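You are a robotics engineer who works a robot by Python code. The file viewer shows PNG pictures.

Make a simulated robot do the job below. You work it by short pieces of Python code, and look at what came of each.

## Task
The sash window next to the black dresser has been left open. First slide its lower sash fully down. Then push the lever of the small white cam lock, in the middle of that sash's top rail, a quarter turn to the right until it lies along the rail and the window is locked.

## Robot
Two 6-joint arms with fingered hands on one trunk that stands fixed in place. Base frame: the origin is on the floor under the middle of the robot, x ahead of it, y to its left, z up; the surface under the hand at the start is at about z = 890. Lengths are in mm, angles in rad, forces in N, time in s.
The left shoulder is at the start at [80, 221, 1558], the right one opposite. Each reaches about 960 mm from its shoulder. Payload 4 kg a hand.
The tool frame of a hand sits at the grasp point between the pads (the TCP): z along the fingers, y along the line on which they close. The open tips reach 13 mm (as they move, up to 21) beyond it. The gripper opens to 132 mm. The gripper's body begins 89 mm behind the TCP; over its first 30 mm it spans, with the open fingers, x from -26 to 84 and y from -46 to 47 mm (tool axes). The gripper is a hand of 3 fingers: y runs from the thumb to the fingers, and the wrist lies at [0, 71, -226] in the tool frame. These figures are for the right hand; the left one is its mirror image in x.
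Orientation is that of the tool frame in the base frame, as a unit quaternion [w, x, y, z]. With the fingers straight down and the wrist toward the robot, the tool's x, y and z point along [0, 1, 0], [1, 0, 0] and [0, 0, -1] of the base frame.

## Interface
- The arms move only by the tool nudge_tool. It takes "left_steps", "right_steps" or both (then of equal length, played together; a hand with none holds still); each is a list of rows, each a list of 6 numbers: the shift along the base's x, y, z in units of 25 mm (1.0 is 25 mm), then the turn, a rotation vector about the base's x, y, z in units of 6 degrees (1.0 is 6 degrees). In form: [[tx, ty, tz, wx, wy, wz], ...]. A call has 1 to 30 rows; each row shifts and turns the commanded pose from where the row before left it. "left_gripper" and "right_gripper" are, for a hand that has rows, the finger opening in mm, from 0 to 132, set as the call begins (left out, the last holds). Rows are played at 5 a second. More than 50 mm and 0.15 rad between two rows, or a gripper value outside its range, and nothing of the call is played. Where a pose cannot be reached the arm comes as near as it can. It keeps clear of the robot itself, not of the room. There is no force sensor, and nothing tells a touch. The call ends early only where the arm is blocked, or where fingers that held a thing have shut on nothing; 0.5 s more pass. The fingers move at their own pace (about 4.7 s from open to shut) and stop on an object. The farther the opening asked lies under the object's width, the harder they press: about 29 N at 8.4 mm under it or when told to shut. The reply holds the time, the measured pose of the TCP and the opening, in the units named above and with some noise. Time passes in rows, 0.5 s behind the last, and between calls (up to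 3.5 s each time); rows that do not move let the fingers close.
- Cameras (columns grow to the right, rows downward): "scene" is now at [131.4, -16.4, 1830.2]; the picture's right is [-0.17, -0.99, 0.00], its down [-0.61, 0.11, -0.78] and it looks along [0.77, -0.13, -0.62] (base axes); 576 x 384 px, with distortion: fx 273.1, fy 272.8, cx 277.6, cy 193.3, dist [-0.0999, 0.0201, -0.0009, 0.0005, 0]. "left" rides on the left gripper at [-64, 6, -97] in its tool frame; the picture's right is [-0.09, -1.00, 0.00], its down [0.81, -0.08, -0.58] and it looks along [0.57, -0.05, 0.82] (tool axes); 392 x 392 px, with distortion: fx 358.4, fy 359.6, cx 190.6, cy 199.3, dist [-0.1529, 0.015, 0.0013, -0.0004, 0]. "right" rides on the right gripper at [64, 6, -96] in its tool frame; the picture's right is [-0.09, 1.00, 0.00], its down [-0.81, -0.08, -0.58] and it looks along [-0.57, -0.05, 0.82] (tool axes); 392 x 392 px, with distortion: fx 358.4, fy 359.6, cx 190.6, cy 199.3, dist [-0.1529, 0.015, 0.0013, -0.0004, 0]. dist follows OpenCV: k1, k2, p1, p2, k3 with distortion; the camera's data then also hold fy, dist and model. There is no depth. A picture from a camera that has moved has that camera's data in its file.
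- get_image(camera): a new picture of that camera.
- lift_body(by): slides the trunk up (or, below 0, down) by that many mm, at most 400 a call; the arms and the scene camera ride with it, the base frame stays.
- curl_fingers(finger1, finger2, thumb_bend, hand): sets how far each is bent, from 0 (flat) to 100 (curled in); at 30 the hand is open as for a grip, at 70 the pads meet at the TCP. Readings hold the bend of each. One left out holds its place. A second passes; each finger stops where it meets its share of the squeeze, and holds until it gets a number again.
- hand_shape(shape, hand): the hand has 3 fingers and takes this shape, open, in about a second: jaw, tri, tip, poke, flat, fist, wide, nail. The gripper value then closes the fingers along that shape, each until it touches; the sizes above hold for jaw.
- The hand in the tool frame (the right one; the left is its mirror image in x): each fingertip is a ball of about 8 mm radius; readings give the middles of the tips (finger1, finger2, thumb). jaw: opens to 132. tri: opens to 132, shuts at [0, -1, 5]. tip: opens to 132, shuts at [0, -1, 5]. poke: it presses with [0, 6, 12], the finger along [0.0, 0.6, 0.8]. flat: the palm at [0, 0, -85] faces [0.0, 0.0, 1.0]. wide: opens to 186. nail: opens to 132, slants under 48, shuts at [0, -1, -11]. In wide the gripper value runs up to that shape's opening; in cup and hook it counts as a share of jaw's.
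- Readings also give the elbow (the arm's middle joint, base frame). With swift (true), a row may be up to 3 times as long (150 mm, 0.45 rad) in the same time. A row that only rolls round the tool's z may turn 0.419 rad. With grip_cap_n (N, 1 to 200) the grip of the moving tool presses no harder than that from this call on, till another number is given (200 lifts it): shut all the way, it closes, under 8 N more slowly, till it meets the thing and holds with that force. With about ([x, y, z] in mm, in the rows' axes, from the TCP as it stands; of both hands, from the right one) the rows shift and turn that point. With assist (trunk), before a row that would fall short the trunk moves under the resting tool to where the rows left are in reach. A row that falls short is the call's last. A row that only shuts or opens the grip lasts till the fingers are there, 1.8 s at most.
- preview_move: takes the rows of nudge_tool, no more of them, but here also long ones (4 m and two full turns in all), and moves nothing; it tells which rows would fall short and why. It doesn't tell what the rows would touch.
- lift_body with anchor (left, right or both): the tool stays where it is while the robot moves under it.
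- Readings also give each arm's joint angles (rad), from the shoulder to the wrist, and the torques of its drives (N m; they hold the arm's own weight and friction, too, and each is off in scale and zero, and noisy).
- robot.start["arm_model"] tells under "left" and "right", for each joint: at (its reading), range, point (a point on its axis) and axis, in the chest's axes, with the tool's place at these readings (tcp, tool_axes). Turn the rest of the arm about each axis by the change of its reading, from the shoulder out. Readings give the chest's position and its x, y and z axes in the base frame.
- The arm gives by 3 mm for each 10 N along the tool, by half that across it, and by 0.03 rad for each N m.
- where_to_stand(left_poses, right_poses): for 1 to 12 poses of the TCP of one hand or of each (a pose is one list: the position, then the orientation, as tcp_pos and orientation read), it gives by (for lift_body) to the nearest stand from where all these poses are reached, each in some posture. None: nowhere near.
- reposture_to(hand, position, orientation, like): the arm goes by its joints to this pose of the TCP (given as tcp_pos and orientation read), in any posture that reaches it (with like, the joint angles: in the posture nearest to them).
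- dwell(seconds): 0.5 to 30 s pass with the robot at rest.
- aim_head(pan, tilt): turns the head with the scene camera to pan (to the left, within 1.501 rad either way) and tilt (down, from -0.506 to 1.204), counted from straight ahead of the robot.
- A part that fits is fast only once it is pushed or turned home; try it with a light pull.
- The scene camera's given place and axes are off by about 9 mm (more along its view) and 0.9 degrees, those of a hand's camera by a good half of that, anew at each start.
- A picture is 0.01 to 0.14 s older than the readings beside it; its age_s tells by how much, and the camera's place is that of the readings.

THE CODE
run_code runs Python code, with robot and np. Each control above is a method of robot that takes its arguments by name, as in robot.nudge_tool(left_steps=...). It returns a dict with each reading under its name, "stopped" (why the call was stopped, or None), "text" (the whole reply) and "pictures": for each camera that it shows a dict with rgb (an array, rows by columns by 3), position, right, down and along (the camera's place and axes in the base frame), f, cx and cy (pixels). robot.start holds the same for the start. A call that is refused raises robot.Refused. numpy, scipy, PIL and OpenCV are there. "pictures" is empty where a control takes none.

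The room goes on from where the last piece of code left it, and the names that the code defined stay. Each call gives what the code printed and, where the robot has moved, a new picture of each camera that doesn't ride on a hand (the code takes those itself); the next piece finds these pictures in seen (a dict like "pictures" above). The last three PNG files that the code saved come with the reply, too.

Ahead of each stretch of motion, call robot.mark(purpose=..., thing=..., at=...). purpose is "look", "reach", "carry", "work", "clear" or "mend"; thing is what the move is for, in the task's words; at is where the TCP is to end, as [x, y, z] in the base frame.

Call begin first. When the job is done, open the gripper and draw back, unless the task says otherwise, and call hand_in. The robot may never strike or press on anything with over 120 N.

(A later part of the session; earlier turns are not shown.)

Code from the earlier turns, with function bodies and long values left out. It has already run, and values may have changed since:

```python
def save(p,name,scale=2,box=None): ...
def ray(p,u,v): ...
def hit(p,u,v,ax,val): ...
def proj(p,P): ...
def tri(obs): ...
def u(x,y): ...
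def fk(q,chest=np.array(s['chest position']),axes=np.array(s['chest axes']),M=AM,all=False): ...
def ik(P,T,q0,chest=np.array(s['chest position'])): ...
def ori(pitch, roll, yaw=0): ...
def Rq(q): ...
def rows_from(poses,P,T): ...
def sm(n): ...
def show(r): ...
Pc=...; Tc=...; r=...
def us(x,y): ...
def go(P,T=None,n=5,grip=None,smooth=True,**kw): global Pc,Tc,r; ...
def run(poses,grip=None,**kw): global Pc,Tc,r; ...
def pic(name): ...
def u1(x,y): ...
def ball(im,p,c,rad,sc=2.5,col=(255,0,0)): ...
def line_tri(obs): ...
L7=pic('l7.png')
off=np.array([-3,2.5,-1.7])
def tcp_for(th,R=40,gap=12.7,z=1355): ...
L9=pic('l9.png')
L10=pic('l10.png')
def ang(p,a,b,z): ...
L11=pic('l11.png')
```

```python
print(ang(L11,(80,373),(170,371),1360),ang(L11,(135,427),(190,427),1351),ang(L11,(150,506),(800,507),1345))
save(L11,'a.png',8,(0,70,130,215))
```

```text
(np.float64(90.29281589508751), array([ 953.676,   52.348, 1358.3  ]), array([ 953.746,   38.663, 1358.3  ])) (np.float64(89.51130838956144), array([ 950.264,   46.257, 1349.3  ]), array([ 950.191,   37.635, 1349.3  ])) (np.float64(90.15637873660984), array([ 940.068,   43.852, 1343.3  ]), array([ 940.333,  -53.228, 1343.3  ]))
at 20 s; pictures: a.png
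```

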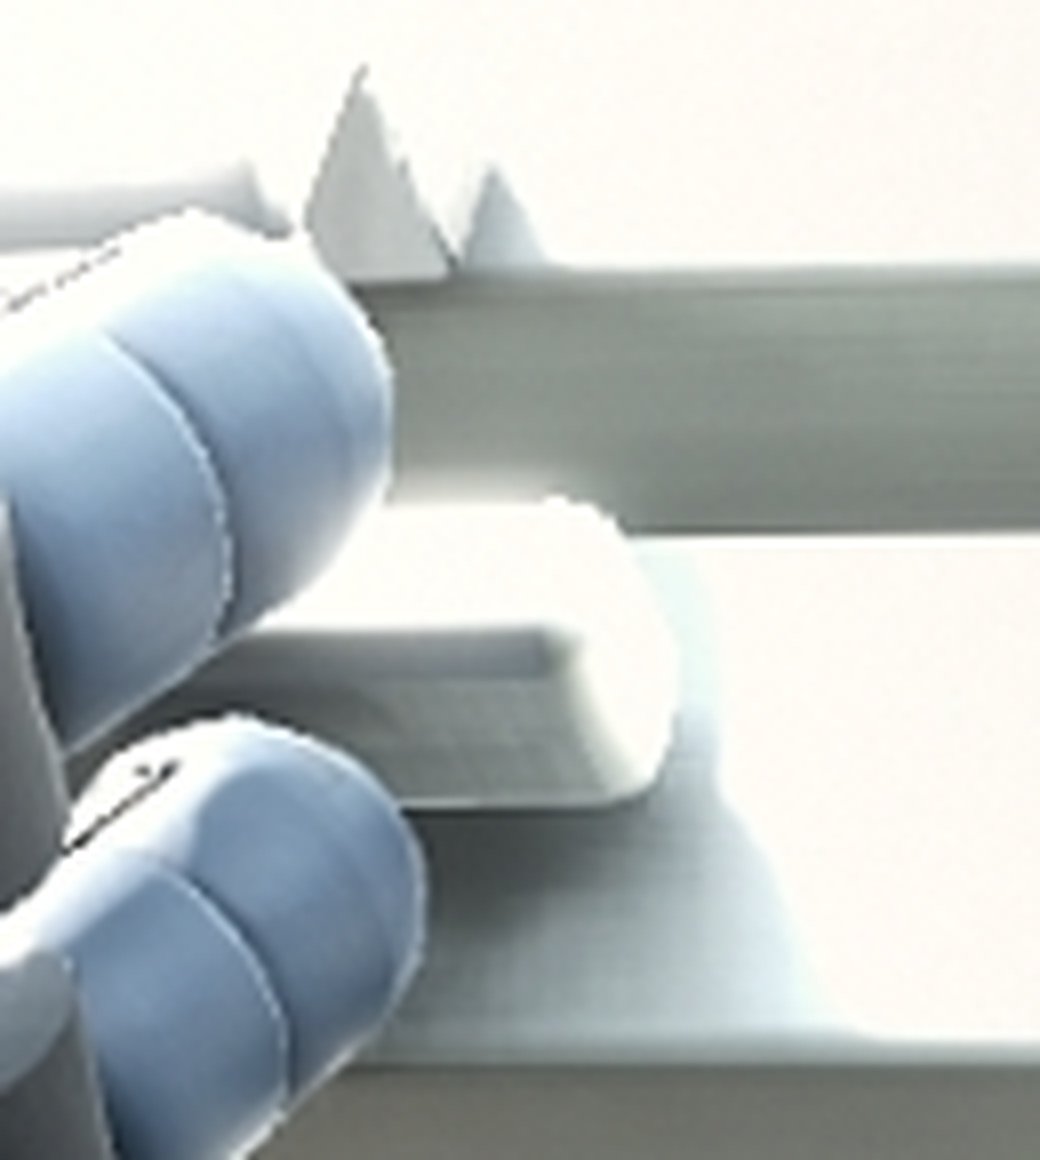

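```python
robot.mark(purpose='clear',thing='lever of the cam lock',at=[750,190,1400])
A=Pc.copy();B=np.array([895,-8,1368.]);C=np.array([850,62,1395.])
run([((1-a)**2*A+2*a*(1-a)*B+a*a*C,Tc) for a in sm(6)],grip=132)
L12=pic('l12.png')
go([750,190,1400],n=6)
S=robot.get_image(camera='scene')['pictures']['scene'];save(S,'a.png',4,(40,110,370,330))
```

```text
stopped None t 21.7
  left_tcp_pos [848.9, 65.0, 1394.7]
  left_orientation [0.536, 0.044, 0.842, 0.03]
  left_gripper_width 132.3
  left_shape jaw
  left_bend [29.0, 30.0, 27.0]
  left_fingertips [[-11.6, 73.1, 5.9], [12.2, 74.0, 5.0], [0.0, -74.6, 3.9]]
  left_joint angles [-0.154, 0.74, 0.0, 1.522, 0.595, -1.223, 1.297]
  left_joint torques [-0.68, 18.09, -0.49, 6.78, -0.24, 0.46, -0.05]
  left_elbow [353.8, 181.5, 1306.0]
  chest position [5.1, 0.4, 1561.7]
  tips [[862.2, 136.5, 1409.8], [851.4, 139.9, 1388.8], [849.3, -9.2, 1385.8]]
cmd [ 850.   62. 1395.] err [-1.1  3.  -0.3] [0.177 0.03  0.13 ]
stopped None t 23.3
  left_tcp_pos [749.4, 191.6, 1400.0]
  left_orientation [0.537, 0.044, 0.842, 0.029]
  left_gripper_width 132.3
  left_shape jaw
  left_bend [29.0, 30.0, 27.0]
  left_fingertips [[-11.6, 73.1, 5.9], [12.2, 74.0, 5.0], [0.0, -74.6, 3.9]]
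  left_joint angles [0.087, 0.532, 0.0, 1.941, 0.768, -1.492, 1.3]
  left_joint torques [-0.68, 13.59, -0.26, 5.72, -0.02, 0.38, -0.06]
  left_elbow [301.9, 239.2, 1254.2]
  chest position [4.8, 0.9, 1561.7]
  tips [[762.8, 263.1, 1415.0], [752.0, 266.5, 1394.0], [749.7, 117.4, 1391.2]]
cmd [ 750.  190. 1400.] err [-0.6  1.6  0. ] [ 0.075 -0.062  0.065]
at 23 s; pictures: scene, l12.png, a.png
```

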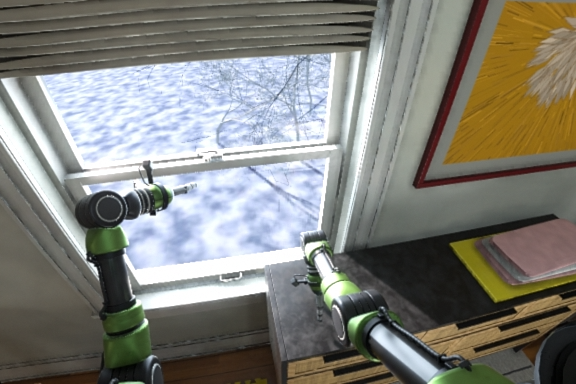

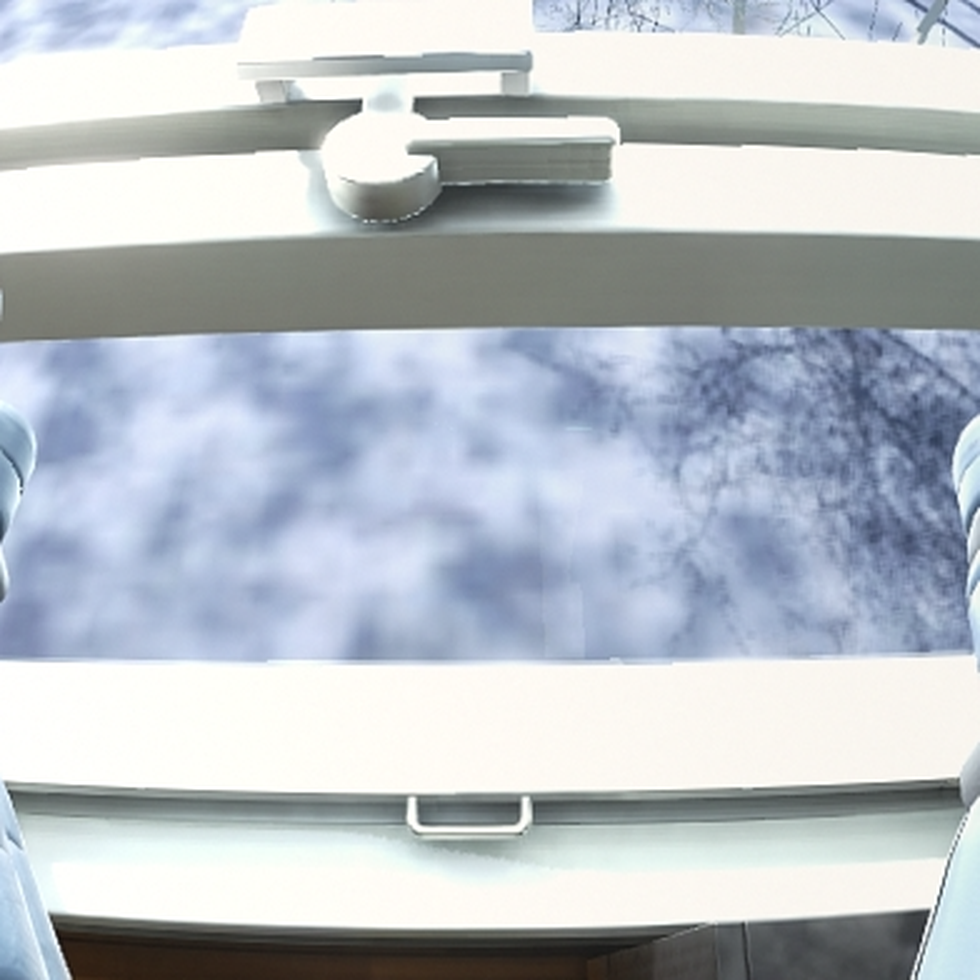

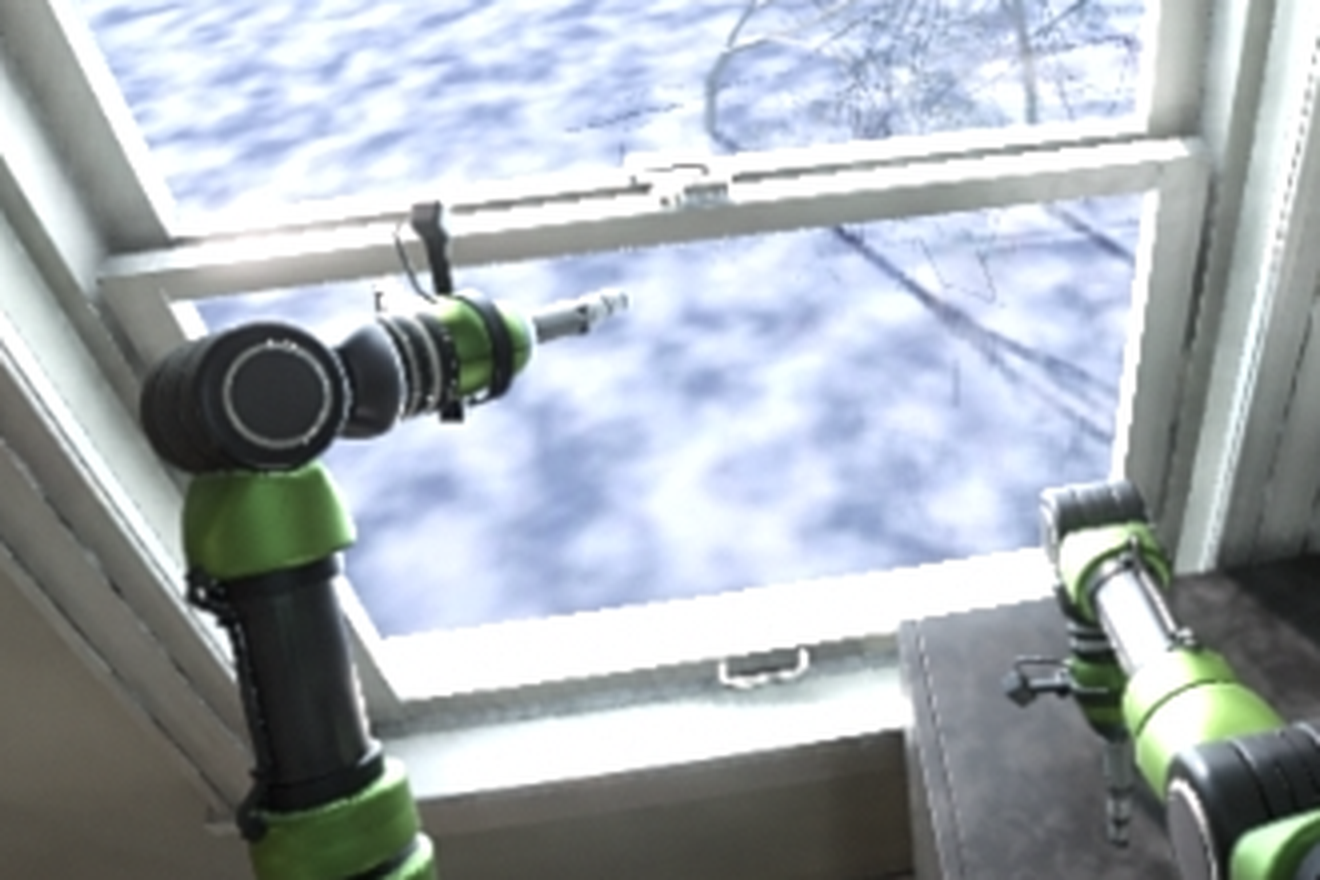

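Request:
hand_in()

```text
Handed in.
```

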